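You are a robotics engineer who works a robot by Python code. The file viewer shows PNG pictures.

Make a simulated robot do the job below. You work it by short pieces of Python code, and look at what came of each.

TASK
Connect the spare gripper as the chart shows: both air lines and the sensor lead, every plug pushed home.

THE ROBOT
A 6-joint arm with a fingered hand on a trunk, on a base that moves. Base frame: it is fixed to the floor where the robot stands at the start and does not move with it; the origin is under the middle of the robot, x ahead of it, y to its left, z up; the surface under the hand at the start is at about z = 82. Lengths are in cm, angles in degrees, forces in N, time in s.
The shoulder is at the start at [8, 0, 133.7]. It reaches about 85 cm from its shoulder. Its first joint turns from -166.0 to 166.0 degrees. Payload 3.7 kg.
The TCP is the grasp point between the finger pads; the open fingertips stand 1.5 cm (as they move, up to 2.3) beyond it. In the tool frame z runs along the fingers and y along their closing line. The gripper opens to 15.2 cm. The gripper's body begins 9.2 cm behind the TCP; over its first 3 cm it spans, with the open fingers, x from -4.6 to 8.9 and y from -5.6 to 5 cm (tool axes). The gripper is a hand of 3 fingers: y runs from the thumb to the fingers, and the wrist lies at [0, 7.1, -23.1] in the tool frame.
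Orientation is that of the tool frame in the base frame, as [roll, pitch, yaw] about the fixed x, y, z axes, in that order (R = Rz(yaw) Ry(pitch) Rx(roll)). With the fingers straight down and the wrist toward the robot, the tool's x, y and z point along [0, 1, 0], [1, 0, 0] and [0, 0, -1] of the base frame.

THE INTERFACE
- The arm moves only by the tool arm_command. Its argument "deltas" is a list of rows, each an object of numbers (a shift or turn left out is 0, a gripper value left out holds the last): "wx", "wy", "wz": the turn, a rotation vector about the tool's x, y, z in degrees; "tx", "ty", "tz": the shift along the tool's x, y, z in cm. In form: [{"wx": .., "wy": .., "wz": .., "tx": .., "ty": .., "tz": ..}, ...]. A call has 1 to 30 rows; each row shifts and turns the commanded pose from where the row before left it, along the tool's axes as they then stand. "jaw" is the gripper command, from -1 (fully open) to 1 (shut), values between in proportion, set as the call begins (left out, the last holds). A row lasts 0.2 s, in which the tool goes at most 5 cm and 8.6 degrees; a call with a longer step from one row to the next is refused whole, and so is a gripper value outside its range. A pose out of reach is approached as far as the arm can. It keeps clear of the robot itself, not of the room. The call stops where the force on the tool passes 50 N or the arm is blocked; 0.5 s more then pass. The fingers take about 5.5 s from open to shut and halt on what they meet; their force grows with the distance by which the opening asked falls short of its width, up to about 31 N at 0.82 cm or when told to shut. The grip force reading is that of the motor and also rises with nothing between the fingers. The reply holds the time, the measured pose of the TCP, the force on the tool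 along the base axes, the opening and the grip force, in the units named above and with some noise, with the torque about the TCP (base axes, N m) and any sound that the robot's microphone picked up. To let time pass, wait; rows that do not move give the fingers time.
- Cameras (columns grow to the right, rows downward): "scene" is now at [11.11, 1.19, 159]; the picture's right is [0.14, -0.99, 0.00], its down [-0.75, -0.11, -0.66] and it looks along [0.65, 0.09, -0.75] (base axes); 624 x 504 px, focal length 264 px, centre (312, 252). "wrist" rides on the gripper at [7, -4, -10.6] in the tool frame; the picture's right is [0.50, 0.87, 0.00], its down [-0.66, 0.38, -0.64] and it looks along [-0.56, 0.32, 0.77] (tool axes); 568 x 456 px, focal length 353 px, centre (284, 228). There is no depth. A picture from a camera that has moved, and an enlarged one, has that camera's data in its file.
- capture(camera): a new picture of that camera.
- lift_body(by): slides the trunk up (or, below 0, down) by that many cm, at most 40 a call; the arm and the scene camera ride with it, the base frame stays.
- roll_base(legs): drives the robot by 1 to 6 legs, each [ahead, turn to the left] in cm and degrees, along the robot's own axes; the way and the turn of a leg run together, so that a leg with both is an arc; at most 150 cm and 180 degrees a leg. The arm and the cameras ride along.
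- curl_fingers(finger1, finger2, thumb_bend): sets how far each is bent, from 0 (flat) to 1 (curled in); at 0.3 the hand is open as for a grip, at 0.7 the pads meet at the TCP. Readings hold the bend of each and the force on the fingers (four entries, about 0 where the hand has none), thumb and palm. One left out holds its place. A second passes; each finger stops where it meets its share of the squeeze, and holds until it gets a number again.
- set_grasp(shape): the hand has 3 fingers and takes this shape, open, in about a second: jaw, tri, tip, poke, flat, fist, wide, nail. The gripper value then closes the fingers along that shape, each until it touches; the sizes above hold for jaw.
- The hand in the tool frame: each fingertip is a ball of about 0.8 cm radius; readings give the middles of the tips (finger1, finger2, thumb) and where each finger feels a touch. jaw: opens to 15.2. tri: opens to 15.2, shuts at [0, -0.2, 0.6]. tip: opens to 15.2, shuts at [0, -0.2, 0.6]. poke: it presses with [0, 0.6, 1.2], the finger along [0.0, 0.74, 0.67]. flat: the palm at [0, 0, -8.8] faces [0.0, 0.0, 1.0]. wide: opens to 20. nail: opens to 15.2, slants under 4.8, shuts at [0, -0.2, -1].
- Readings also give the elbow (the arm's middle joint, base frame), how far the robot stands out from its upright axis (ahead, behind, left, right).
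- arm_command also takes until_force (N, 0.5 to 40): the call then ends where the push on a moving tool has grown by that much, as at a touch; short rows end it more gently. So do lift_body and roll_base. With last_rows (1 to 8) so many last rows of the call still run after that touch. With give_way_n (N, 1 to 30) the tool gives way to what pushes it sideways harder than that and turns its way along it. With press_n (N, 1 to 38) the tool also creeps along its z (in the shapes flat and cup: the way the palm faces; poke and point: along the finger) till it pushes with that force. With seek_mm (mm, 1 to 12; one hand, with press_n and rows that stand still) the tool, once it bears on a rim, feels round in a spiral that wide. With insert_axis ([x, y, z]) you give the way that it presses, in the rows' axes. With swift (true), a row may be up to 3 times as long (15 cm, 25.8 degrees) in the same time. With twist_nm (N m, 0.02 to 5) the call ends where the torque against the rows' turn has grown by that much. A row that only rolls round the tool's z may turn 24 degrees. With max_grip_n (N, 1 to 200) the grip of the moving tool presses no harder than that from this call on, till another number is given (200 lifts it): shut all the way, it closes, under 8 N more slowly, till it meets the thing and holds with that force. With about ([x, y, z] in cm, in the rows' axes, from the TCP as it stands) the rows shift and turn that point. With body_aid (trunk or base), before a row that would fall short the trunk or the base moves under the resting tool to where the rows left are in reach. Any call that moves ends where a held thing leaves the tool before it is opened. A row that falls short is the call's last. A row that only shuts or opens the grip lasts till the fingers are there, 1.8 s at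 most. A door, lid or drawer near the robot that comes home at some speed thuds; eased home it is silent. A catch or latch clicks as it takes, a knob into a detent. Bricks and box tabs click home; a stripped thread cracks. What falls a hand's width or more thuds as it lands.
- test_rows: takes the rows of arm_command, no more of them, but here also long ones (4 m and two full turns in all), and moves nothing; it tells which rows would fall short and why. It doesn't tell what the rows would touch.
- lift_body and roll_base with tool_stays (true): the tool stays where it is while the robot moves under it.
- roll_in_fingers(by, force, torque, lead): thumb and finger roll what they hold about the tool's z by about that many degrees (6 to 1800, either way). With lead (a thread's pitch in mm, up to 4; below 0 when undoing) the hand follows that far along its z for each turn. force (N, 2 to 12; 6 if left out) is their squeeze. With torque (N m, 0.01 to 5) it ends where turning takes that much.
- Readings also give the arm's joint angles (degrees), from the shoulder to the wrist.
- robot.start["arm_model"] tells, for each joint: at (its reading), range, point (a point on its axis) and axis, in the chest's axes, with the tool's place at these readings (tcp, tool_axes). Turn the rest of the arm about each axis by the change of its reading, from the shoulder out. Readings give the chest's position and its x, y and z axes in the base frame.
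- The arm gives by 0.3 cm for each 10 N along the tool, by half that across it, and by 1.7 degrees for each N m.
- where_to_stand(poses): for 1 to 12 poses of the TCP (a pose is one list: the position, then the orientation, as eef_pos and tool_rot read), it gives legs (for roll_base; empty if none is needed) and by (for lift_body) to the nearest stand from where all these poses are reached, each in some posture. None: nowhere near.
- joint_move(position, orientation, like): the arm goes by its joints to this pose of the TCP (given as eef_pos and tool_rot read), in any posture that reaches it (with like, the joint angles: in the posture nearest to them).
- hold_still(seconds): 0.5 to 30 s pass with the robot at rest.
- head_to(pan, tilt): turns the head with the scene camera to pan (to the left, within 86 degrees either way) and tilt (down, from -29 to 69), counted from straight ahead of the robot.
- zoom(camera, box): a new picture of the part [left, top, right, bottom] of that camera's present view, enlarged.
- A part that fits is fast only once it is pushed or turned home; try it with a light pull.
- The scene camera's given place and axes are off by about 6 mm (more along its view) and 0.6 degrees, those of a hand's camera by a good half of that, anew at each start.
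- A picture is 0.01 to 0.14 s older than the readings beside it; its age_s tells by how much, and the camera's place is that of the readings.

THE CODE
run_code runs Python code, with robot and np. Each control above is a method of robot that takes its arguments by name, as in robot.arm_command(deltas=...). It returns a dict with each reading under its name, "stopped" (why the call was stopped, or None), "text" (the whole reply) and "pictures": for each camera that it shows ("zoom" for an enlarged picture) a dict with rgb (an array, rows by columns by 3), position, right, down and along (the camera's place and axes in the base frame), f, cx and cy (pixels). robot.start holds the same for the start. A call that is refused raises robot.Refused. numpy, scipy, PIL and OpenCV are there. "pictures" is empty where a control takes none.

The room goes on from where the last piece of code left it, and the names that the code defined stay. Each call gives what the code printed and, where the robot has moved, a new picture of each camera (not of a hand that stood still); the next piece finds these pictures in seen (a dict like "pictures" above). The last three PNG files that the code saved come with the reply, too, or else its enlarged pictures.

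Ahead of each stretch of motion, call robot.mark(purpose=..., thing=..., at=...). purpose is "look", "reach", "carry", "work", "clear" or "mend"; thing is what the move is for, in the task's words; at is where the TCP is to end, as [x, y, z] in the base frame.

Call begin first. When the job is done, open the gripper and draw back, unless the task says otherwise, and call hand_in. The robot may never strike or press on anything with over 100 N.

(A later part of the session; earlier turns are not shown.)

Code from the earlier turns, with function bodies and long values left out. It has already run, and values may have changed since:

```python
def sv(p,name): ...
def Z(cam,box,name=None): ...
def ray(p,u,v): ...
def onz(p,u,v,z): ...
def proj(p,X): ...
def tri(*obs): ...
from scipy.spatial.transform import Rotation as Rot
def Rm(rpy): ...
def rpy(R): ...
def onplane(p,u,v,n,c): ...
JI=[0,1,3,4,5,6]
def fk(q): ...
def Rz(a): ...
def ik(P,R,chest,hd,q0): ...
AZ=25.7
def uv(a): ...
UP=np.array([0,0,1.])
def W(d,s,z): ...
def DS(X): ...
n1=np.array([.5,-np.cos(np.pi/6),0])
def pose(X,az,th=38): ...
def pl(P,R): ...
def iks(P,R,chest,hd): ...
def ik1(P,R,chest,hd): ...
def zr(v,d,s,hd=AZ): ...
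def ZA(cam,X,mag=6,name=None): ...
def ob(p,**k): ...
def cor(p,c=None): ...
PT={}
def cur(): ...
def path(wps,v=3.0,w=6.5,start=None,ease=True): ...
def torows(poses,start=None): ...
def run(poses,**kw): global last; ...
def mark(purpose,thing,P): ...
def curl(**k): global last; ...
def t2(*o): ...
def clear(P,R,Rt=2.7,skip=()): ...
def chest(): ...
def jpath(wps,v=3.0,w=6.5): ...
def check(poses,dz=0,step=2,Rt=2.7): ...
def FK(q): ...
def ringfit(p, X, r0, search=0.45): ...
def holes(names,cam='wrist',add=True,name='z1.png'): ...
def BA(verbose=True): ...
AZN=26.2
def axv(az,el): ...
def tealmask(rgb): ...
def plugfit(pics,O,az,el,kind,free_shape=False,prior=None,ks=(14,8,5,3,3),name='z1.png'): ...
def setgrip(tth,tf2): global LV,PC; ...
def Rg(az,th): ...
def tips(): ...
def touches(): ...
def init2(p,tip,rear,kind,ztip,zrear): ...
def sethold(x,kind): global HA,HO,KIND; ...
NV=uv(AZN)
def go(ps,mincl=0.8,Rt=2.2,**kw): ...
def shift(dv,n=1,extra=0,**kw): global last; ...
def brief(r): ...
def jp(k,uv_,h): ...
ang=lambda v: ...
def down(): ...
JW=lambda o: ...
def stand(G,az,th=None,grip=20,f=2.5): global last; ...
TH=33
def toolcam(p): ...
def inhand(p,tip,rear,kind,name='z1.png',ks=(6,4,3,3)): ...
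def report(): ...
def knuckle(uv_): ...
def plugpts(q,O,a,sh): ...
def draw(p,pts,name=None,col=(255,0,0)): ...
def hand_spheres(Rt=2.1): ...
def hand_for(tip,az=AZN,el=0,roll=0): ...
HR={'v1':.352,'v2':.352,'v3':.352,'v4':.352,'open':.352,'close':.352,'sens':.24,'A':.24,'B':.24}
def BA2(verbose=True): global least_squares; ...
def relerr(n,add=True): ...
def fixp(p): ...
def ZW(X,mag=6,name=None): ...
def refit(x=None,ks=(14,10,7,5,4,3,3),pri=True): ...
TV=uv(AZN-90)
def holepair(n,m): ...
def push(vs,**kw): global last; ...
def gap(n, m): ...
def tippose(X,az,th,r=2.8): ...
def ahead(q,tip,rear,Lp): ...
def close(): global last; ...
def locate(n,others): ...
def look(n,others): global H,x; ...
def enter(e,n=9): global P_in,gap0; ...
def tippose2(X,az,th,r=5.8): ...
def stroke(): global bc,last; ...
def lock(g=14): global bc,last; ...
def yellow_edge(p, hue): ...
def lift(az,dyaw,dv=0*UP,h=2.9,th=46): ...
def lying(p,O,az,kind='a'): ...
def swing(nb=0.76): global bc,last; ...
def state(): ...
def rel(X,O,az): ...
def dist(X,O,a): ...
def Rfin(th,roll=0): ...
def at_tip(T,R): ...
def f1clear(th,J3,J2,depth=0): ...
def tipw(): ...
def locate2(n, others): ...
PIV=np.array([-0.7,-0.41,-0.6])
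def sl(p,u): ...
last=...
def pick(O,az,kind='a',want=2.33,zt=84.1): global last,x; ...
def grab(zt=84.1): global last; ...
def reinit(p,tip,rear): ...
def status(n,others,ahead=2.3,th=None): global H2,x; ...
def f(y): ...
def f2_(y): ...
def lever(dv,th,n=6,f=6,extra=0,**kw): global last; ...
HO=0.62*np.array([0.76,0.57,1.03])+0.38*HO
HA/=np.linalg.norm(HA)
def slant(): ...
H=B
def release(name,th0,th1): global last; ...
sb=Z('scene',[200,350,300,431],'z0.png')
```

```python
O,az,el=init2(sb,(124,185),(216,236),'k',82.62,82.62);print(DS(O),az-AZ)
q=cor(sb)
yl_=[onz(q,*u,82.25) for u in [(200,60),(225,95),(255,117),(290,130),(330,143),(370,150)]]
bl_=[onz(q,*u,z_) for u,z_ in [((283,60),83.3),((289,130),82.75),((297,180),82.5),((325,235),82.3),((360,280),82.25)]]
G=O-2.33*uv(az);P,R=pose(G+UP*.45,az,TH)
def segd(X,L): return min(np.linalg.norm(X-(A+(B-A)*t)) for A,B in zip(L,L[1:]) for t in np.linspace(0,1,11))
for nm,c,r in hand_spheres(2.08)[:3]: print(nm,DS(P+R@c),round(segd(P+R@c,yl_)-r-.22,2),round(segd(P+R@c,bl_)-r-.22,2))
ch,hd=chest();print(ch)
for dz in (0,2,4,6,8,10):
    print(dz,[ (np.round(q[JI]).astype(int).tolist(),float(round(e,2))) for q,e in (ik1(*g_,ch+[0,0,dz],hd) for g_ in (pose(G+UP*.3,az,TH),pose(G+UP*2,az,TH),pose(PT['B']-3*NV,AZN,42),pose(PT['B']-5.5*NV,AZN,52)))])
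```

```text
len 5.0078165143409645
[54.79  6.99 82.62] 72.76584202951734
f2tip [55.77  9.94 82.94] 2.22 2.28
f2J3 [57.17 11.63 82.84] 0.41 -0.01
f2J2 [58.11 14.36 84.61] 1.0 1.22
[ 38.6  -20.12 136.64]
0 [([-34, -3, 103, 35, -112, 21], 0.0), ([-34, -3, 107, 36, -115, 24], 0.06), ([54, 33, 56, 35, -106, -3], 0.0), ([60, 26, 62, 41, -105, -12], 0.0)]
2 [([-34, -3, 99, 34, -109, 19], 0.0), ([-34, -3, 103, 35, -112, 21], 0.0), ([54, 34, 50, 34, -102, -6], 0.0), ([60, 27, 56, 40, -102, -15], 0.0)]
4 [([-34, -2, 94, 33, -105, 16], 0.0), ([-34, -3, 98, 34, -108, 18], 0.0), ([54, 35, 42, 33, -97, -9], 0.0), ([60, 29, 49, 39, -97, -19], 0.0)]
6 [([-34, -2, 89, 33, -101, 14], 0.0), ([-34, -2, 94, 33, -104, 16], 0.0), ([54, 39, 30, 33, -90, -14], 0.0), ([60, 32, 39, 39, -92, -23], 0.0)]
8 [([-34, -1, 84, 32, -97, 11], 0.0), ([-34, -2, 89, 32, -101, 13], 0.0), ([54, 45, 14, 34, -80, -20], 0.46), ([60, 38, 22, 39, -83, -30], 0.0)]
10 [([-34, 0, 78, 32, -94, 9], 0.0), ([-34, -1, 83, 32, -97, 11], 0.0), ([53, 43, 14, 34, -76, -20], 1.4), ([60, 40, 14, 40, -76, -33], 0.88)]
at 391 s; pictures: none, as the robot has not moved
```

```python
wps=[pose(W(65,23,91.5),AZ+25,48),pose(W(57.5,13,88.5),AZ+55,39),pose(G+UP*1.9,az-4,TH+1)]
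ps=path(wps,v=2.6,w=7);check(ps,Rt=2.1,step=3);print(len(ps))
mark('reach','sensor lead plug',pose(G+UP*.4,az,TH)[0])
if go(ps,Rt=2.1,jaw=JW(2.2)):
    yp=fixp(Z('wrist',[175,110,385,278],'z0.png'))
```

```text
0 [70.3 31.  90.7] [ -1. -15. 123.  26. -79.  38.] 0.0 ((4.7, 'f1tip', 'gblock'), (6.2, 'thJ3'))
3 [66.2 24.8 91.5] [ -0. -13. 126.  39. -98.  35.] 0.0 ((9.4, 'f2J3', 'gblock'), (7.8, 'thJ3'))
6 [61.8 18.5 90.8] [ -10.  -12.  124.   43. -107.   33.] 0.0 ((12.3, 'f1J3', 'valve'), (7.2, 'f2J3'))
9 [57.3 12.8 88.4] [ -24.   -8.  118.   40. -112.   31.] 0.0 ((16.3, 'f2J3', 'valve'), (5.0, 'thJ3'))
12 [54.4  9.5 84.9] [ -34.   -4.  109.   37. -112.   27.] 0.0 ((17.9, 'f2J2', 'valve'), (1.6, 'f2J3'))
13 [54.1  9.2 84.5] [ -34.   -4.  108.   36. -112.   27.] 0.0 ((18.0, 'f2J2', 'valve'), (1.3, 'thJ3'))
every row is in reach
14
t 394.6 DS [54.77  7.97 84.14] F(d,s,z) [ 0.8  -0.06 -1.  ] M [-0.02, -0.02, 0.0] bend [0.7, 0.7, 0.56] ff [0.0, 0.1, 0.0, 0.1, 0.0, 0.1] tips [[1.56, 0.9, -0.98], [-1.59, 1.08, -0.89], [-0.08, -1.94, -1.08]] | None
  err [ 0.22 -0.08  0.02] [-0.09 -0.15  0.05]
at 395 s; pictures: scene, wrist, z0.png
```

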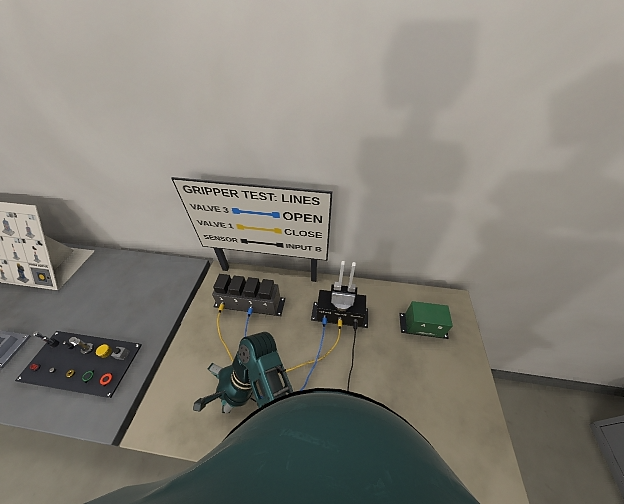

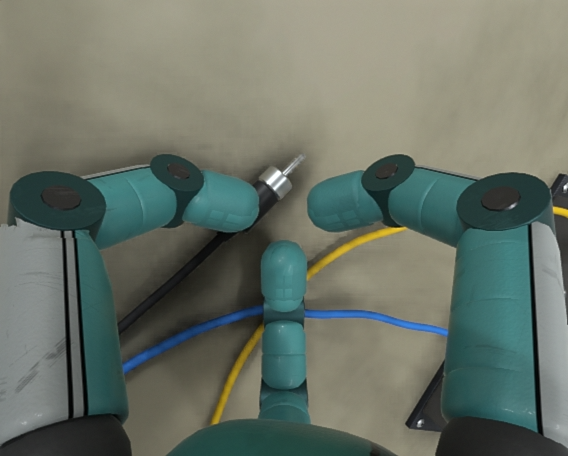

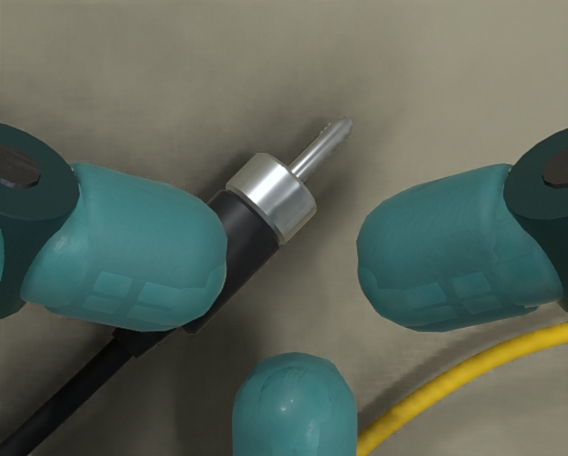

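```python
O,az,el=init2(yp,(350,120),(122,346),'k',82.62,82.62);print(DS(O),az-AZ)
w=fixp(robot.capture(camera='wrist')['pictures']['wrist']);q=cor(w)
yl_=[onz(q,*u,82.25) for u in [(400,229),(350,245),(310,273),(262,330),(235,370)]]
bl_=[onz(q,*u,z_) for u,z_ in [((310,314),82.9),((258,311),82.65),((215,323),82.5),((170,343),82.35),((128,368),82.25)]]
G=O-2.33*uv(az);P,R=pose(G+UP*.45,az,TH);cl=[]
for nm,c,r in hand_spheres(1.92)[:3]:
    cl+=[segd(P+R@c,yl_)-r-.22,segd(P+R@c,bl_)-r-.22];print(nm,DS(P+R@c),np.round(cl[-2:],2))
if min(cl)>-0.1: print(pick(O,az,'k',want=2.33))
```

```text
len 4.982873811893183
[54.8   6.75 82.62] 71.83060536929597
f2tip [55.61  9.6  82.99] [2.67 2.38]
f2J3 [56.99 11.32 82.89] [0.8  0.13]
f2J2 [57.89 14.06 84.66] [1.08 1.15]
t 395.7 DS [54.25  7.76 82.74] F(d,s,z) [-0.3   0.63  1.9 ] M [-0.03, -0.06, -0.07] bend [0.7, 0.7, 0.56] ff [0.0, 1.9, 0.1, 0.0, 0.1, 0.0] tips [[1.56, 0.9, -0.98], [-1.56, 0.88, -1.03], [-0.08, -1.94, -1.08]] | None
  extra {'touch': [None, [-4.03, 1.82, -0.78], None]}
plug [54.57  6.72 82.62] az-AZ 71.8 el 0.2 n 91 rms 1.29 
face ahead 2.33 plug left of pinch 0.02 yaw rel. hand 0.2
t 396.5 DS [54.26  7.75 82.71] F(d,s,z) [0.18 0.07 1.87] M [-0.05, -0.09, 0.04] bend [0.7, 0.71, 0.56] ff [0.0, 2.3, 0.0, 0.0, 0.5, 0.0] tips [[1.56, 0.9, -0.98], [-1.56, 0.88, -1.03], [-0.08, -1.94, -1.08]] | None
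  extra {'touch': [None, [-4.03, 1.84, -0.82], [-0.41, -4.44, -0.9]]}
plug [54.51  6.75 82.68] az-AZ 72.1 el 0.2 n 91 rms 1.28 
face ahead 2.27 plug left of pinch 0.06 yaw rel. hand 0.3
t 397.6 DS [54.38  7.82 82.52] F(d,s,z) [0.14 0.31 1.89] M [-0.04, -0.08, -0.01] bend [0.78, 0.73, 0.58] ff [1.2, 10.5, 0.0, 0.1, 7.9, 0.0] tips [[0.54, 0.29, -1.59], [-1.11, 0.73, -1.1], [0.06, -1.65, -1.04]] | None
  extra {'touch': [[-0.07, -0.2, -0.9], [-0.97, -0.04, -0.42], [-0.36, -0.99, -0.51]]}
1.2 5.7 [[54.24  8.16 84.19]
 [55.16  9.24 83.12]
 [52.61  8.52 82.96]] [array([54.05,  8.38, 83.19]), array([54.51,  8.87, 82.4 ]), array([53.43,  8.52, 82.5 ])]
t 398.5 DS [54.42  7.83 83.6 ] F(d,s,z) [ 0.21 -0.67 -0.4 ] M [0.02, -0.01, -0.03] bend [0.74, 0.72, 0.59] ff [0.0, 2.4, 0.0, 0.0, 2.7, 0.0] tips [[0.96, 0.58, -1.12], [-1.26, 0.67, -0.9], [0.0, -1.48, -0.85]] | None
  extra {'touch': [None, [-1.13, 0.06, -0.47], [-0.55, -0.94, -0.46]]}
t 399.6 DS [54.46  7.81 83.61] F(d,s,z) [ 0.24 -0.06 -0.31] M [-0.01, -0.01, -0.01] bend [0.78, 0.72, 0.59] ff [4.4, 13.9, 0.1, 0.0, 14.2, 0.1] tips [[0.4, 0.27, -1.43], [-1.26, 0.67, -0.9], [0.08, -1.5, -0.95]] | None
  extra {'touch': [[-0.34, -0.05, -0.95], [-1.11, 0.05, -0.19], [-0.43, -0.89, -0.2]]}
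[[54.37  8.18 85.07]
 [55.26  9.26 83.95]
 [52.85  8.42 84.03]]
True
at 400 s; pictures: scene, wrist, z1.png, z0.png
```

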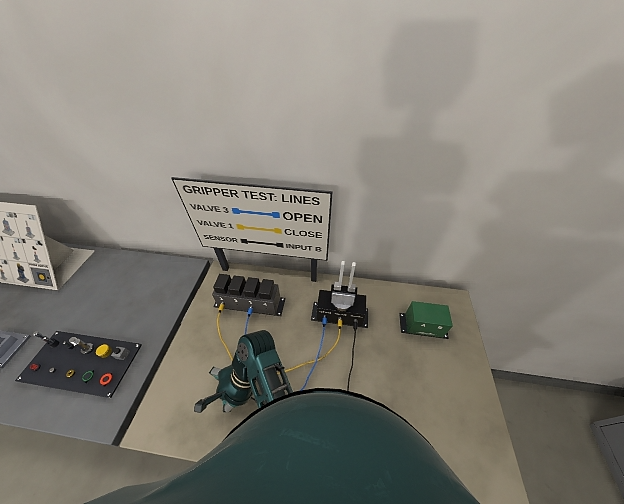

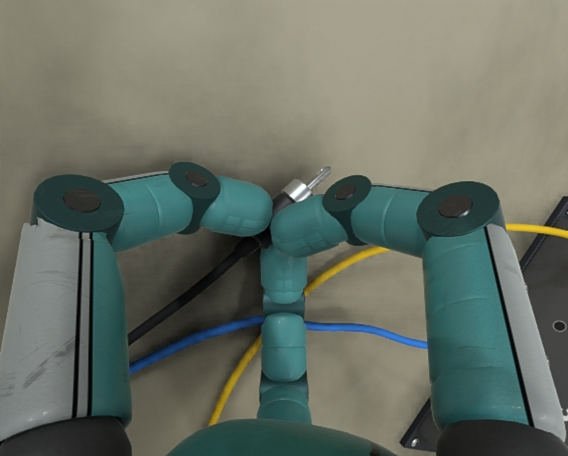

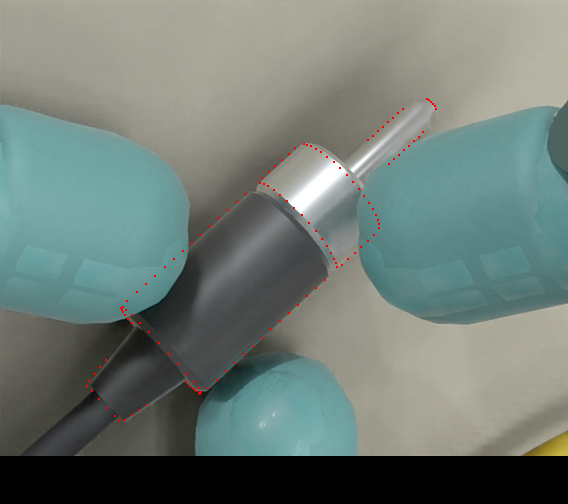

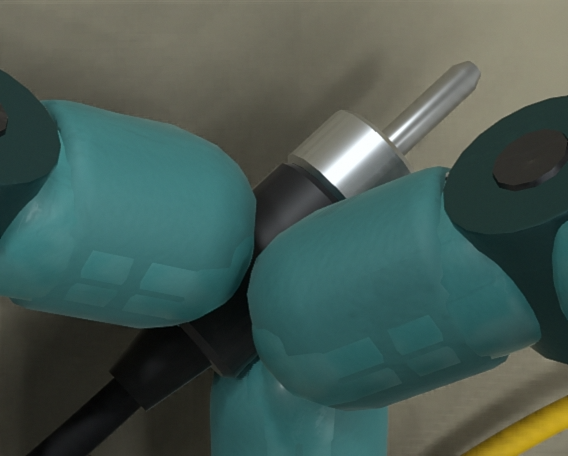

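```python
bc=fixp(Z('wrist',[205,150,355,270]))
x=inhand(bc,(475,66),(128,391),'k',name='z2.png');state()
ROLL=0
g=at_tip(PT['B']-1.9*NV,Rfin(47,0))
mark('carry','sensor lead plug to INPUT B',g[0])
wps=[pose(W(55,9.8,86.5),az-14,38),pose(W(62,16,95),AZ+28,47),pose(W(69,35,99),AZ+6,52),pose(W(69,54,95),AZN,50),pose(W(69.5,65.5,88),AZN,47),g]
ps=path(wps,v=2.8,w=6.5);check(ps,Rt=1.5,step=3);print(len(ps))
if go(ps,Rt=1.5):
    bc=fixp(Z('wrist',[205,120,395,272],'z0.png'));Z('scene',[200,280,480,430],'z1.png')
```

```text
len 4.94 theta 34.6
plug [54.82  6.67 83.53] az-AZ 72.2 el -0.7 n 69 rms 1.23 
in hand [0.84 0.46 0.72] [0.72 0.41 0.56]
theta 33.9 yaw 0.4 lat -0.06 face ahead of pinch 2.31
ball: behind 1.60 up 1.52 left -0.05 | touch: behind 1.99 up 0.68 left -0.15
ball: behind 2.34 up 0.39 left -1.23 | touch: behind 2.09 up -0.30 left -0.62
ball: behind 2.28 up 0.47 left 1.32 | touch: behind 1.98 up -0.22 left 0.54
0 [54.2  9.1 84.5] [ -35.   -4.  108.   36. -111.   26.] 0.0 ((18.4, 'f2J2', 'valve'), (1.4, 'thJ3'))
3 [56.1 10.7 88.4] [ -31.  -10.  120.   39. -103.   39.] 0.0 ((18.1, 'f2J3', 'valve'), (5.2, 'thJ3'))
6 [60.7 14.4 93.8] [ -24.  -12.  131.   37. -100.   50.] 0.0 ((14.5, 'f1J3', 'sol'), (10.5, 'thJ3'))
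9 [64.9 20.9 96.8] [ -11.  -12.  136.   38. -101.   52.] 0.0 ((12.4, 'f1J3', 'sol'), (13.5, 'thJ3'))
12 [67.9 28.4 98.5] [   6.   -9.  137.   42. -106.   48.] 0.0 ((8.9, 'f1J3', 'gbody'), (15.0, 'thJ3'))
15 [69.  36.5 99. ] [  23.   -6.  134.   48. -113.   41.] 0.0 ((6.2, 'f1J3', 'gbody'), (15.5, 'f2J3'))
17 [69.  42.  98.3] [  34.   -3.  130.   50. -115.   34.] 0.47 ((6.0, 'f1J3', 'gbody'), (14.8, 'f2J3'))
18 [69.  44.7 97.7] [  38.   -2.  126.   50. -115.   31.] 0.87 ((6.7, 'f1J3', 'gbody'), (14.3, 'thJ3'))
19 [69.  47.4 97. ] [  42.   -1.  123.   50. -115.   27.] 1.2 ((8.1, 'f1J3', 'gbody'), (13.6, 'f2J3'))
20 [69.  50.1 96.3] [  45.    1.  118.   49. -115.   23.] 1.45 ((9.5, 'thtip', 'gblock'), (12.8, 'f2J3'))
21 [69.  52.7 95.4] [  48.    3.  114.   48. -115.   19.] 1.64 ((9.2, 'f2J3', 'ibox'), (12.0, 'f2J3'))
22 [69.  55.3 94.5] [  51.    6.  108.   47. -115.   15.] 1.74 ((8.0, 'f2tip', 'ibox'), (11.1, 'f2J3'))
23 [69.  57.8 93.3] [  53.    9.  102.   46. -115.   11.] 1.68 ((7.0, 'f1tip', 'ibox'), (10.0, 'thJ3'))
24 [69.1 60.2 92. ] [  55.   13.   95.   44. -115.    7.] 1.4 ((6.1, 'f1tip', 'ibox'), (8.6, 'thJ3'))
25 [69.2 62.5 90.4] [  57.   17.   86.   42. -115.    3.] 0.81 ((5.2, 'f1J3', 'ibox'), (7.1, 'thJ3'))
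27 [69.8 66.3 87.2] [  59.   25.   69.   38. -111.   -5.] 0.0 ((3.6, 'f1J3', 'ibox'), (3.9, 'thJ3'))
29 [70.5 67.2 86. ] [  59.   28.   62.   37. -107.   -8.] 0.0 ((2.9, 'f1J3', 'ibox'), (2.7, 'thJ3'))
would fall short: row 18, 19, 20, 21, 22, 23 (row 18: joint 5 at its end (1 is at the shoulder); short by 2.0 cm and 1.0 degrees; another posture of the arm reaches the last pose; with body_aid the robot looks for a place from which the rows are in reach)
30
NOT RUN would fall short: row 18, 19, 20, 21, 22, 23 (row 18: joint 5 at its end (1 is at the shoulder); short by 2.0 cm and 1.0 degrees; another posture of the arm reaches the last pose; with body_aid the robot looks for a place from which the rows are in reach) (2.9, 'f1J3', 'ibox')
at 400 s; pictures: scene, wrist, z2.png
```

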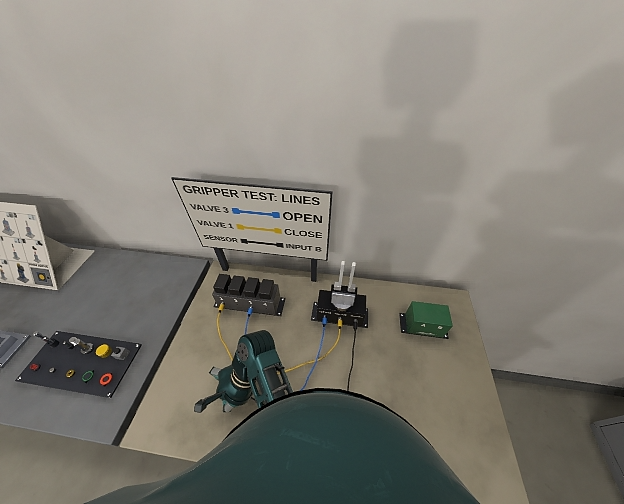

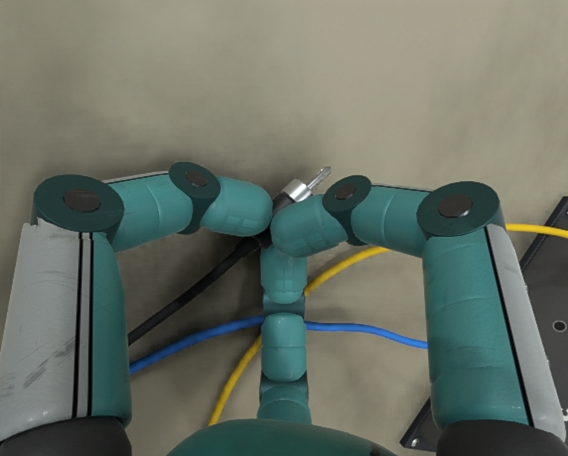

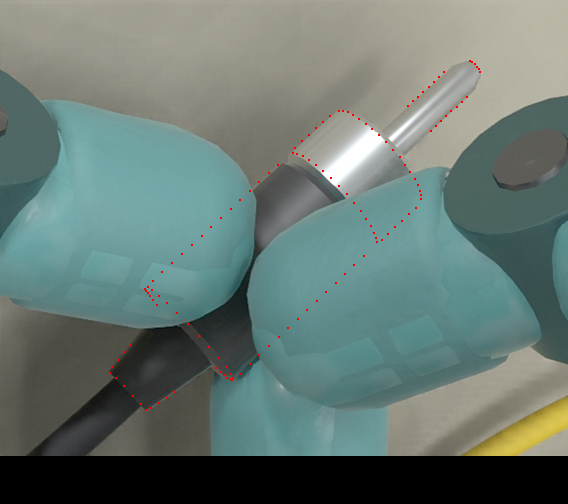

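```python
last=robot.lift_body(by=3);brief(last)
wps=[pose(W(56,10.6,89.5),az-16,38),pose(W(62.5,16.5,95.5),AZ+26,47),pose(W(69,35,99),AZ-2,51),pose(W(69,54,95),AZ-8,50),pose(W(69.5,65.5,88),AZN-1,47),g]
ps=path(wps,v=2.8,w=6.5);check(ps,Rt=1.5,step=3);print(len(ps))
if go(ps,Rt=1.5):
    bc=fixp(Z('wrist',[205,120,395,272],'z0.png'));Z('scene',[200,280,480,430],'z1.png')
```

```text
t 400.7 DS [54.36  7.86 86.74] F(d,s,z) [ 0.17 -0.36  0.2 ] M [0.02, -0.02, 0.04] bend [0.78, 0.72, 0.59] ff [7.0, 14.2, 0.0, 0.0, 14.7, 0.0] tips [[0.4, 0.27, -1.43], [-1.26, 0.67, -0.9], [0.08, -1.5, -0.95]] | None
  extra {'touch': [[-0.09, 0.01, -0.74], [-1.05, 0.1, -0.14], [-0.47, -0.9, -0.22]]}
0 [54.3  9.3 87.6] [ -34.   -4.  108.   36. -112.   26.] 0.0 ((18.2, 'f2J2', 'valve'), (4.5, 'thJ3'))
3 [57.  11.3 90.5] [ -29.  -10.  118.   39. -103.   37.] 0.0 ((17.2, 'f2J3', 'valve'), (7.3, 'f2J3'))
6 [61.1 14.8 94.4] [-23. -13. 126.  37. -96.  47.] 0.0 ((14.2, 'f1J3', 'sol'), (11.1, 'thJ3'))
9 [65.1 21.1 97. ] [-13. -14. 132.  35. -93.  52.] 0.0 ((12.4, 'f1J3', 'sol'), (13.7, 'thJ3'))
12 [68.  28.7 98.5] [  2. -13. 133.  36. -95.  51.] 0.0 ((8.4, 'f1J3', 'gbody'), (15.1, 'f2J3'))
15 [69.  36.8 98.9] [  19.  -10.  132.   41. -101.   44.] 0.0 ((6.1, 'f1J3', 'gbody'), (15.5, 'f2J3'))
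18 [69.  44.9 97.7] [  36.   -6.  124.   45. -107.   34.] 0.0 ((6.8, 'f1J3', 'gbody'), (14.2, 'f2J3'))
21 [69.  52.8 95.4] [  47.    2.  112.   46. -110.   23.] 0.0 ((9.5, 'f2tip', 'ibox'), (12.0, 'thJ3'))
24 [69.1 60.3 91.9] [  55.   12.   91.   43. -112.    8.] 0.0 ((6.1, 'f1tip', 'ibox'), (8.6, 'thJ3'))
27 [69.8 66.3 87.2] [  59.   25.   61.   37. -105.   -9.] 0.0 ((3.6, 'f1J3', 'ibox'), (3.8, 'f2J3'))
29 [70.5 67.2 86. ] [  58.   29.   52.   36. -101.  -13.] 0.0 ((2.9, 'f1J3', 'ibox'), (2.7, 'thJ3'))
every row is in reach
30
t 407.4 DS [71.86 67.23 85.77] F(d,s,z) [-0.44  0.68 -0.1 ] M [0.0, 0.02, -0.03] bend [0.76, 0.72, 0.59] ff [3.5, 17.2, 0.0, 0.0, 17.7, 0.0] tips [[0.68, 0.31, -1.18], [-1.26, 0.67, -0.9], [0.08, -1.5, -0.95]] | None
  extra {'touch': [[0.11, 0.15, -0.52], [-1.01, 0.0, -0.33], [-0.53, -1.07, -0.42]]}
  err [ 0.03  0.07 -0.14] [ 0.15  0.1  -0.02]
at 407 s; pictures: scene, wrist, z0.png, z1.png
```

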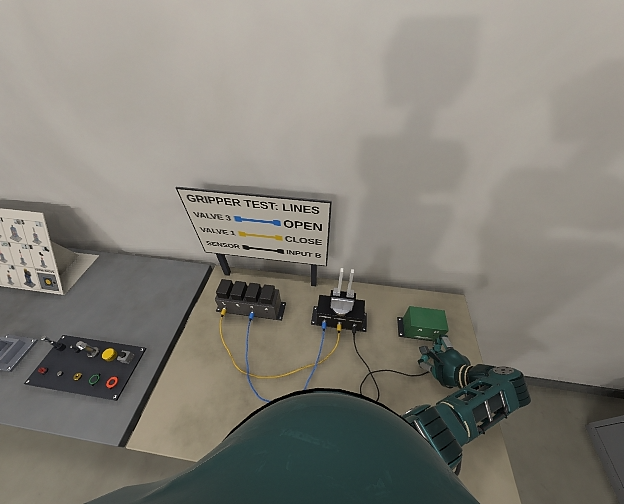

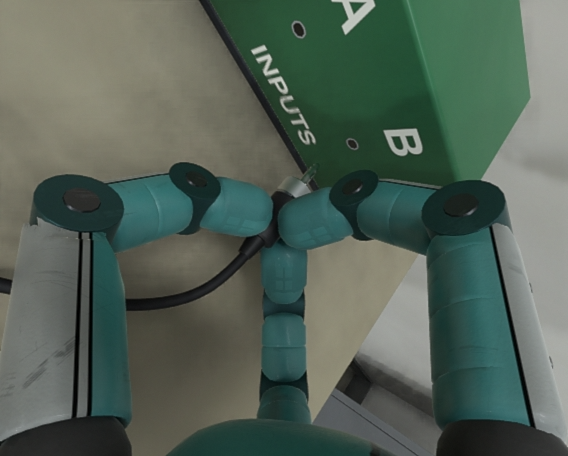

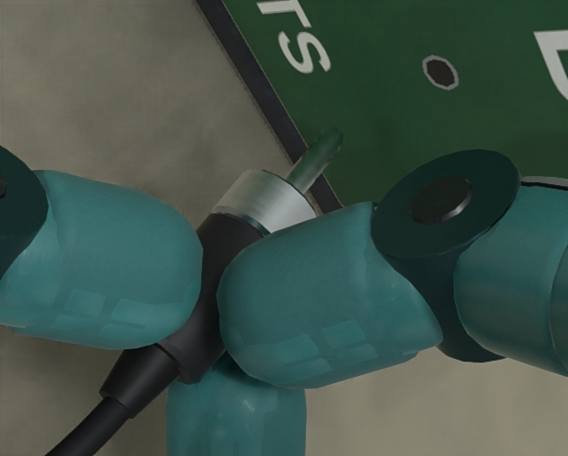

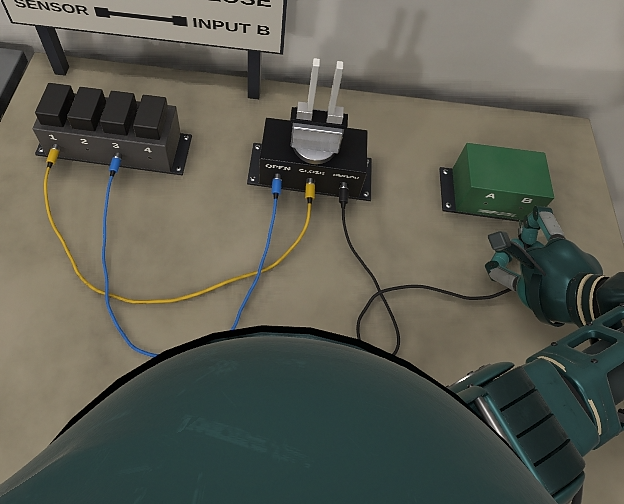

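```python
reinit(bc,(339,130),(115,404));knuckle((354,187));state()
print(HR['A'],HR['B'],DS(PT['A']),DS(PT['B']))
H=locate('B',['A'])
```

```text
len 5.03 theta 48.1
plug [73.12 67.14 85.57] az-AZ 1.1 el -0.5 n 68 rms 1.06 
in hand [0.66 0.28 1.05] [0.59 0.33 0.74]
theta 47.5 yaw 0.6 lat 0.0 face ahead of pinch 2.42
J3 [ 2.95 -1.59] face ahead of J3 centre 0.44 of tip centre 1.62
ball: behind 1.62 up 1.53 left -0.01 | touch: behind 1.53 up 0.66 left -0.16
ball: behind 2.45 up 0.24 left -1.30 | touch: behind 2.10 up -0.23 left -0.59
ball: behind 2.40 up 0.33 left 1.25 | touch: behind 2.23 up -0.26 left 0.58
0.255 0.255 [76.32 62.3  86.44] [76.28 67.09 86.44]
  B [ 0.4  -0.43  0.27] 53
  A [ 0.24 -0.42  0.27] 58
hole [75.94 67.23 86.37] res [-1.5 -1.6 -0.4  1.9  0.9 -2.1  0.8 -0.3  1.3 -0.6  0.2  1.4] sd [0.02 0.   0.02]
at 407 s; pictures: z1.png
```

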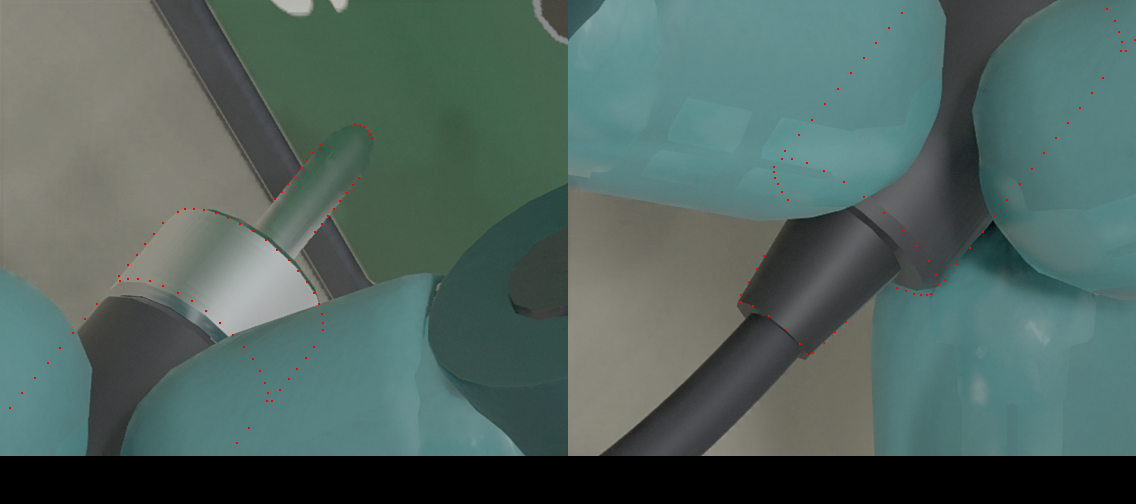

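```python
dH=H-PT['B'];PT['B']=PT['B']+dH;PT['A']=PT['A']+dH
HO1,HA1=HO.copy(),HA.copy()
g=at_tip(H-0.5*NV,Rfin(49,0));mark('work','sensor lead plug into INPUT B',g[0]+1.9*NV)
run(path([g],v=.45,w=3,ease=False))
e=look('B',['A']);state();print(HO-HO1)
```

```text
t 408.5 DS [72.67 67.24 86.42] F(d,s,z) [ 0.12 -0.72  0.2 ] M [-0.04, -0.03, -0.02] bend [0.75, 0.72, 0.59] ff [3.0, 18.3, 0.0, 0.0, 18.1, 0.0] tips [[0.63, 0.38, -1.12], [-1.26, 0.67, -0.9], [0.02, -1.54, -0.93]] | None
  extra {'touch': [[0.17, 0.1, -0.41], [-0.92, -0.01, -0.29], [-0.52, -1.04, -0.38]]}
  err [-0.1  -0.12 -0.07] [-0.16 -0.09 -0.27]
  B [-0.07 -0.16  0.26] 54
  A [-0.1  -0.15  0.27] 56
hole [75.85 67.09 86.32] res [-0.8  0.5 -0.3  1.8  0.9 -2.3  0.8 -0.3  1.2 -0.6  0.2  1.2] sd [0.02 0.   0.02]
plug [73.92 67.16 86.3 ] az-AZ 0.3 el 2.3 n 67 rms 0.92 
in hand [0.67 0.3  1.02] [0.59 0.34 0.73]
theta 46.7 yaw 0.1 lat 0.01 face ahead of pinch 2.43
hole - tip (fwd,right,up) [ 0.54 -0.05 -0.04]
ball: behind 1.55 up 1.47 left -0.09 | touch: behind 1.41 up 0.59 left -0.08
ball: behind 2.42 up 0.23 left -1.28 | touch: behind 2.01 up -0.22 left -0.53
ball: behind 2.43 up 0.26 left 1.27 | touch: behind 2.18 up -0.28 left 0.57
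[ 0.01  0.02 -0.03]
at 408 s; pictures: scene, wrist, z1.png
```

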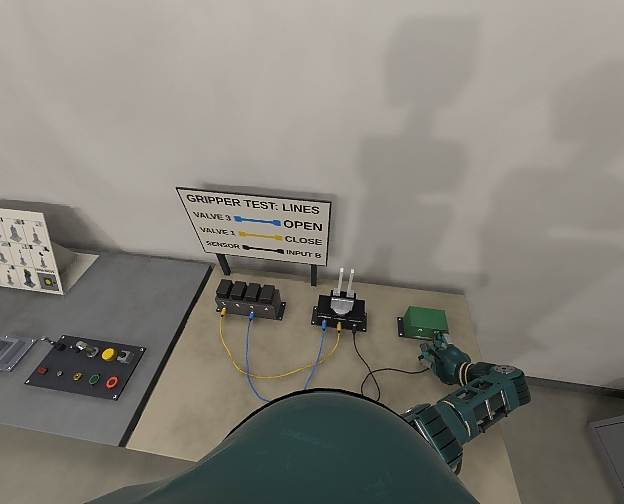

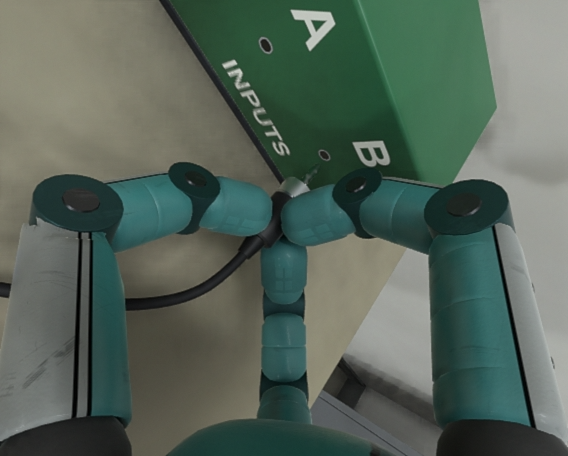

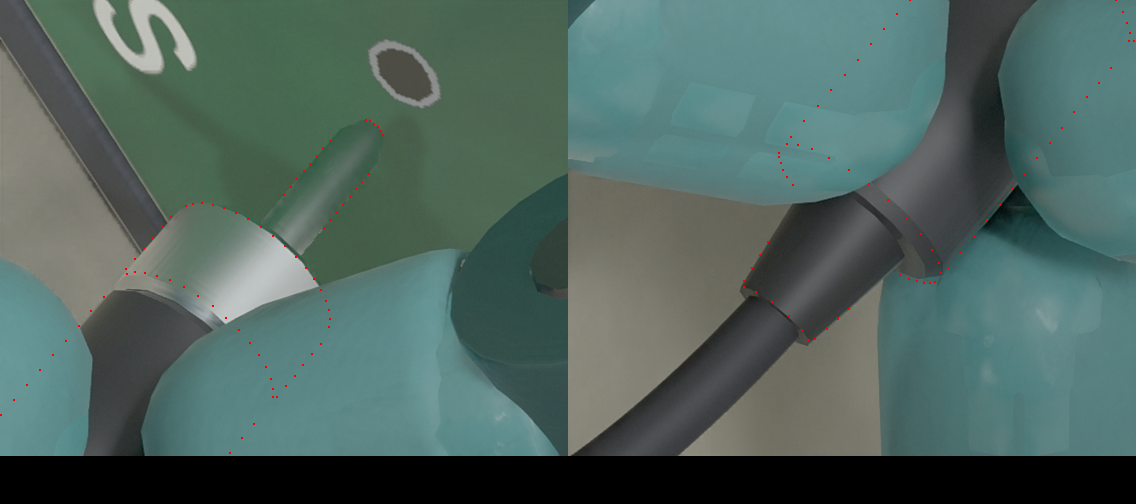

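```python
push([0.15*NV-0.02*TV-0.08*UP]+[0.15*NV]*7,until_force=4)
pf=ZW(H-.5*NV,6,'z0.png');print('tip depth by pose',(tipw()-H)@NV);slant()
```

```text
t 410.8 DS [73.67 67.31 86.56] F(d,s,z) [-0.04  0.09 -0.3 ] M [0.0, 0.01, -0.01] bend [0.75, 0.72, 0.59] ff [8.1, 19.7, 0.0, 0.1, 21.7, 0.1] tips [[0.63, 0.38, -1.12], [-1.26, 0.67, -0.9], [0.01, -1.36, -0.93]] | stopped in row 8: the force on the tool changed by as much as was asked; the commanded pose now lies on the row's line, as far along as the tool got
  extra {'touch': [[0.22, 0.09, -0.42], [-1.03, -0.02, -0.31], [-0.49, -1.02, -0.27]]}
  moved [1.   0.07 0.14]
tip depth by pose 0.462682785236163
pinch axis [72.51 67.32 86.32] len 3.35 az 3.5 el -0.1
at 411 s; pictures: scene, wrist, z0.png
```

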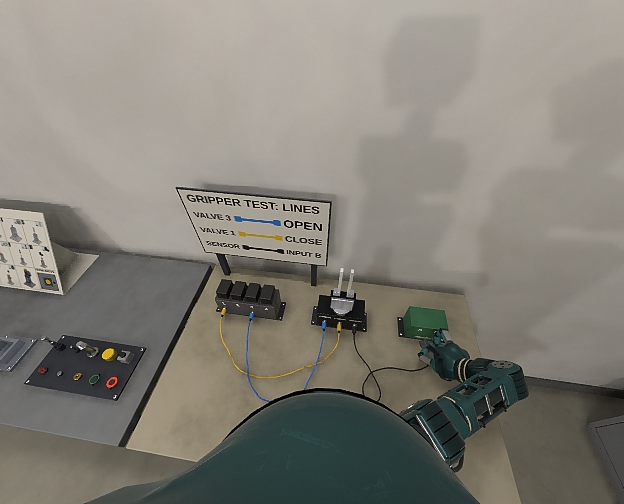

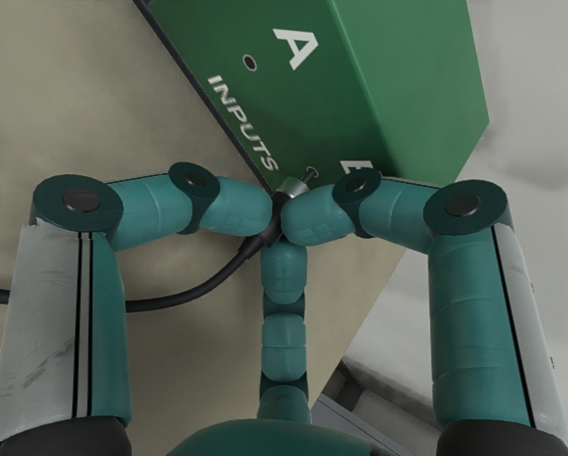

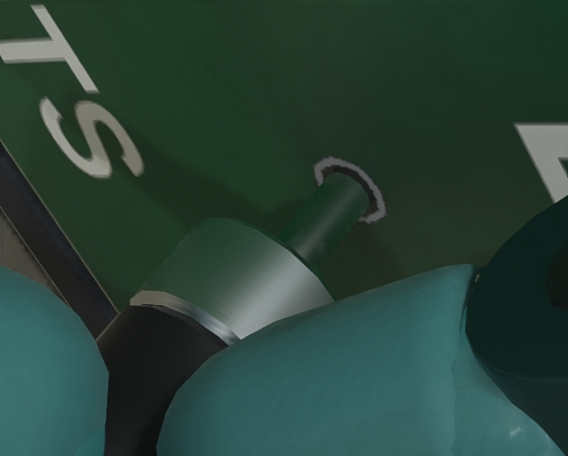

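```python
H=onplane(cor(pf),350,190,NV,H@NV+.05);print(DS(H));slant()
lever(0.16*UP,60,n=7,f=6)
H=locate2('B',['A']);print(DS(H));slant()
pf=ZW(H-.5*NV,6,'z0.png')
```

```text
[75.91 67.24 86.43]
pinch axis [72.51 67.32 86.32] len 3.40 az 0.9 el 1.8
t 412.7 DS [73.94 67.17 86.75] F(d,s,z) [-4.76 -1.4  -1.6 ] M [-0.04, 0.04, -0.01] bend [0.76, 0.73, 0.59] ff [7.9, 19.1, 0.1, 0.0, 22.1, 0.0] tips [[0.61, 0.44, -1.21], [-1.2, 0.74, -1.05], [-0.01, -1.41, -1.0]] | None
  extra {'touch': [[0.07, 0.12, -0.48], [-1.03, 0.1, -0.41], [-0.44, -0.91, -0.4]]}
  pivot moved [ 0.32 -0.13  0.01]
[75.94 67.11 86.44]
pinch axis [72.7  67.2  86.37] len 3.24 az 1.1 el 1.1
at 413 s; pictures: scene, wrist, z0.png
```

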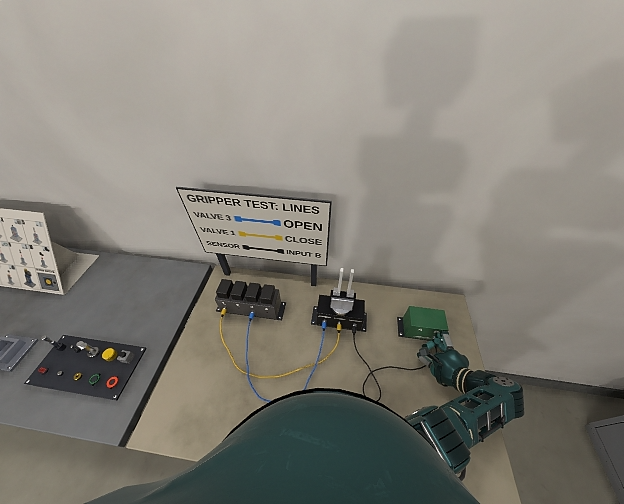

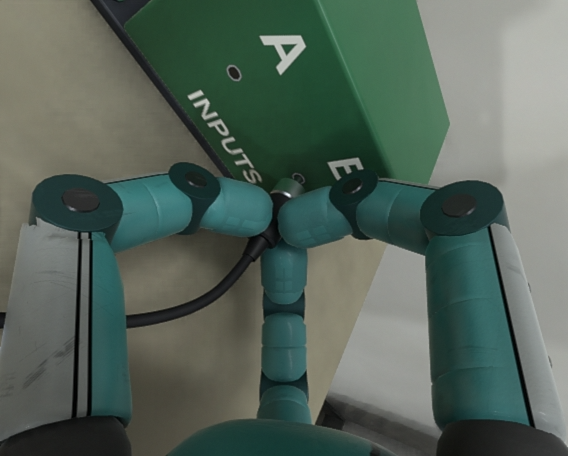

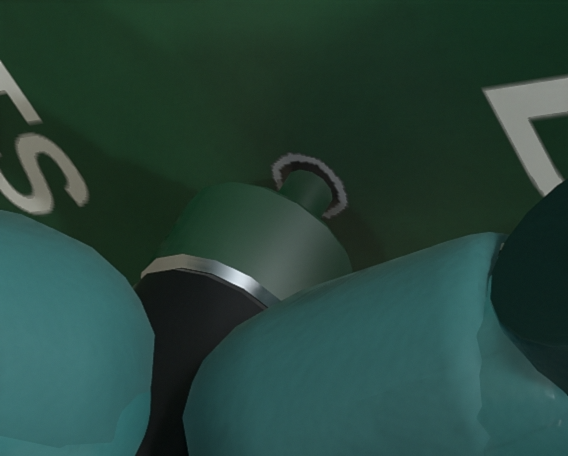

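```python
push([0.15*NV-0.008*TV]*11,until_force=15)
H=locate2('B',['A']);print(DS(H));slant()
pf=ZW(H-.5*NV,6,'z0.png')
```

```text
t 415.8 DS [74.8  67.12 86.67] F(d,s,z) [-4.92  0.07 -0.4 ] M [-0.06, 0.1, -0.01] bend [0.78, 0.73, 0.59] ff [11.2, 17.8, 0.0, 0.1, 19.5, 0.0] tips [[0.49, 0.31, -1.59], [-1.21, 0.66, -1.14], [-0.1, -1.42, -1.0]] | stopped in row 11: the force on the tool changed by as much as was asked; the commanded pose now lies on the row's line, as far along as the tool got
  extra {'touch': [[-0.02, -0.05, -0.89], [-1.03, 0.04, -0.54], [-0.44, -1.01, -0.51]], 'heard': 'snap'}
  moved [ 0.87 -0.05 -0.08]
[75.99 67.1  86.47]
pinch axis [73.5  67.13 86.27] len 2.50 az 0.1 el 4.7
at 416 s; pictures: scene, wrist, z0.png
```

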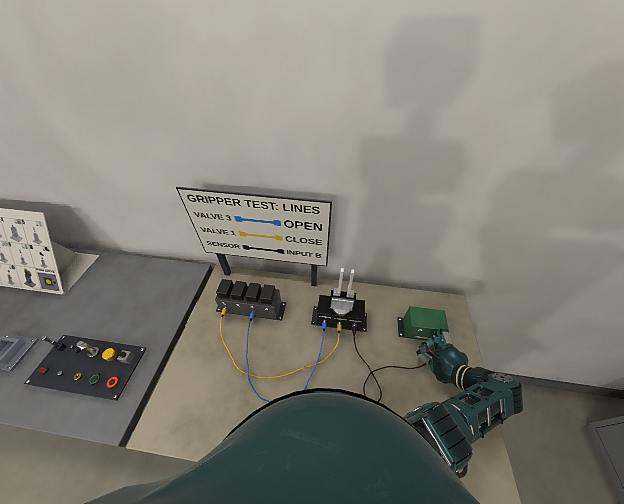

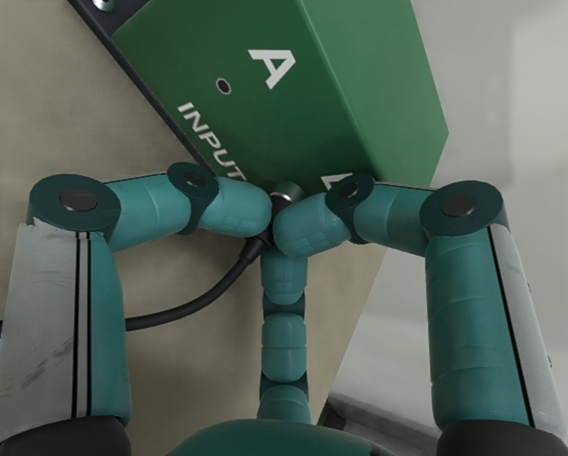

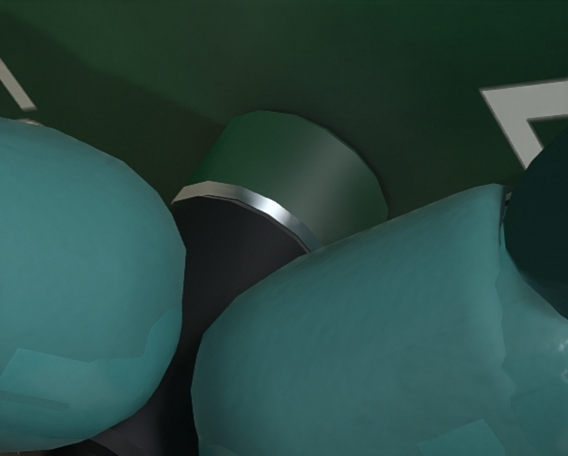

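```python
push([-0.3*NV]*2+[0*NV]*2)
H=locate2('B',['A']);print(DS(H));slant()
pf=ZW(H-.5*NV,6,'z0.png')
```

```text
t 417.1 DS [74.73 67.13 86.9 ] F(d,s,z) [ 3.25 -0.1  -0.49] M [-0.03, -0.02, -0.02] bend [0.77, 0.73, 0.59] ff [10.9, 19.1, 0.1, 0.0, 20.5, 0.0] tips [[0.5, 0.32, -1.43], [-1.22, 0.66, -0.99], [-0.04, -1.58, -1.0]] | None
  extra {'touch': [[-0.07, -0.15, -0.75], [-1.05, -0.04, -0.32], [-0.58, -0.96, -0.34]]}
  moved [-0.07  0.01  0.23]
[76.06 67.09 86.54]
pinch axis [73.48 67.06 86.43] len 2.58 az -1.3 el 2.4
at 417 s; pictures: scene, wrist, z0.png
```

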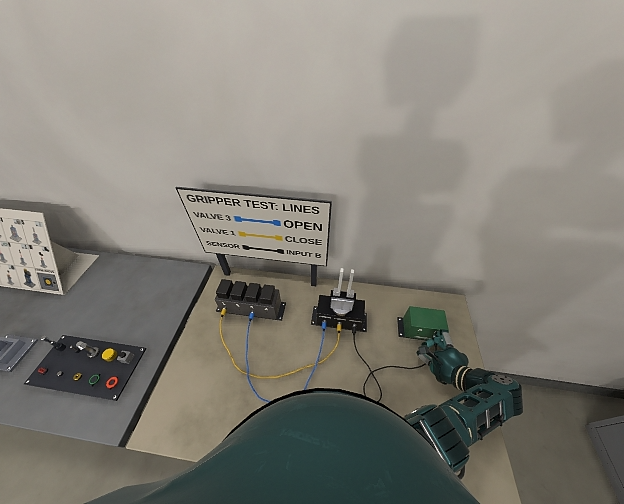

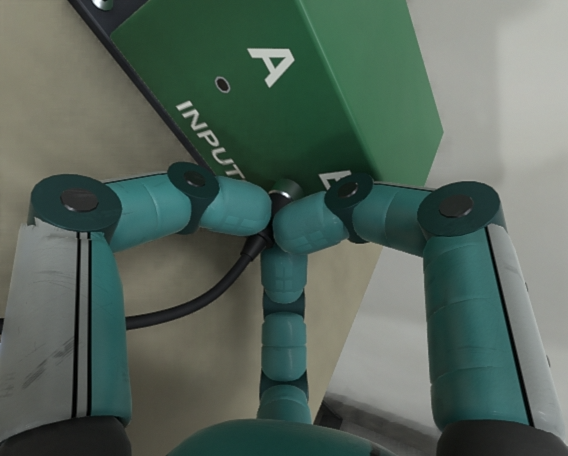

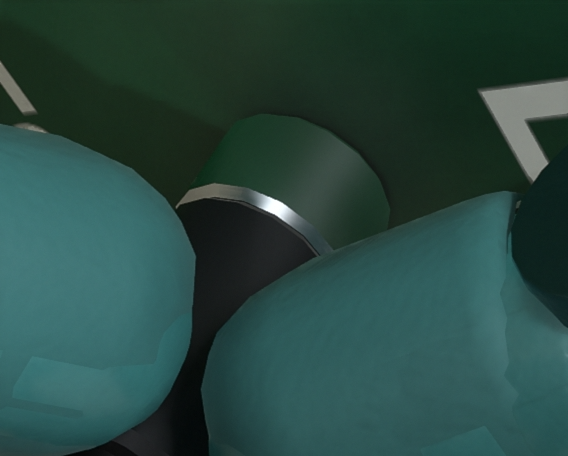

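```python
P,R=cur();mark('clear','sensor lead plug',P-2*NV+4*UP)
push([0*NV,0*NV,-0.15*NV,-0.35*NV+.05*UP,-0.5*NV+.5*UP,-0.5*NV+1.4*UP,-0.5*NV+2*UP],jaw=JW(2.1))
Z('wrist',[120,60,420,301],'z0.png')
gend=pose(W(63,64,101),AZ-18,58)
ps=path([gend],v=2,w=4);check(ps,Rt=2.2)
```

```text
t 419.8 DS [72.38 67.35 90.82] F(d,s,z) [-0.18 -0.09 -0.5 ] M [-0.01, 0.01, 0.0] bend [0.71, 0.7, 0.56] ff [0.0, 0.0, 0.1, 0.0, 0.0, 0.1] tips [[1.64, 0.87, -0.98], [-1.75, 1.06, -1.04], [-0.03, -1.92, -1.06]] | None
  moved [-2.35  0.22  3.92]
0 [70.5 67.1 91.4] [  63.   23.   67.   47. -105.  -14.] 0.0 ((5.0, 'f1tip', 'ibox'), (7.5, 'f2J3'))
2 [68.2 66.1 94.4] [  65.   16.   84.   49. -110.   -3.] 0.0 ((8.3, 'thtip', 'ibox'), (10.5, 'f2J3'))
4 [65.8 65.2 97.4] [  66.   11.   98.   51. -113.    7.] 0.0 ((11.7, 'thtip', 'ibox'), (13.5, 'f2J3'))
6 [ 63.7  64.3 100.1] [  68.    7.  110.   53. -115.   15.] 0.3 ((14.7, 'thJ3', 'ibox'), (16.2, 'f2J3'))
7 [ 63.2  64.1 100.7] [  68.    6.  112.   54. -115.   17.] 0.47 ((15.4, 'thJ3', 'ibox'), (16.9, 'thJ3'))
8 [ 63.  64. 101.] [  69.    6.  113.   54. -115.   18.] 0.54 ((15.7, 'thJ3', 'ibox'), (17.2, 'thJ3'))
would fall short: row 8 (row 8: joint 5 at its end (1 is at the shoulder); short by 1.0 cm and 1.0 degrees; the last pose is in reach with the trunk moved by 5.0 cm; with body_aid the robot looks for a place from which the rows are in reach)
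at 420 s; pictures: scene, wrist, z0.png
```

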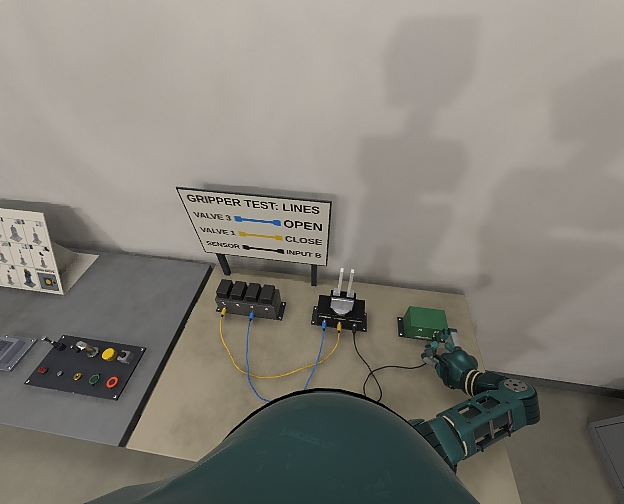

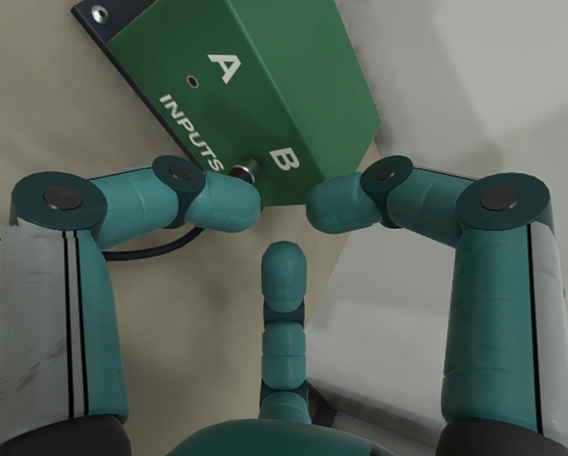

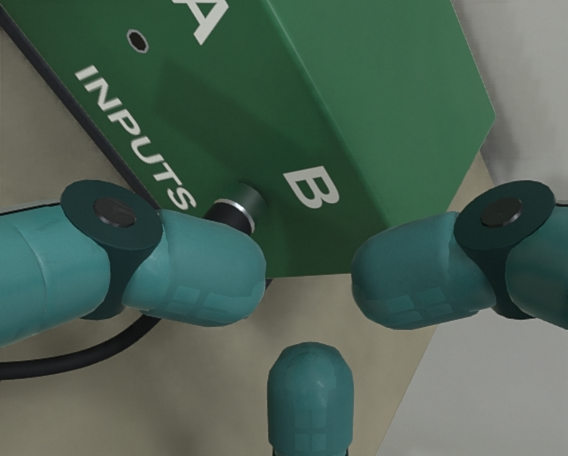

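```python
gend=pose(W(63,65,101),AZ-28,60)
ps=path([gend],v=1.5,w=4)
mark('clear','sensor lead plug',gend[0])
if go(ps,Rt=2.2,jaw=-1.0):
    last=robot.hold_still(seconds=2.5);brief(last);print(last['width'])
Z('scene',[165,175,465,417],'z0.png');Z('scene',[205,280,290,348],'z1.png');Z('scene',[305,285,455,385],'z2.png');
```

```text
t 422.5 DS [ 64.28  65.54 101.15] F(d,s,z) [0.05 0.13 0.8 ] M [0.0, 0.0, -0.01] bend [0.3, 0.3, 0.3] ff [0.0, 0.1, 0.0, 0.1, 0.0, 0.0] tips [[7.4, 4.15, 0.59], [-7.24, 4.21, 0.66], [-0.02, -8.55, 0.67]] | None
  err [ 0.13 -0.07 -0.04] [-0.14  0.13  0.09]
t 425.0 DS [ 64.3   65.52 101.15] F(d,s,z) [-0.01 -0.08  0.14] M [-0.01, 0.0, -0.02] bend [0.3, 0.3, 0.3] ff [0.0, 0.0, 0.0, 0.1, 0.0, 0.1] tips [[7.4, 4.15, 0.59], [-7.24, 4.21, 0.66], [-0.02, -8.55, 0.67]] | None
15.19
at 425 s; pictures: scene, wrist, z0.png, z1.png, z2.png
```

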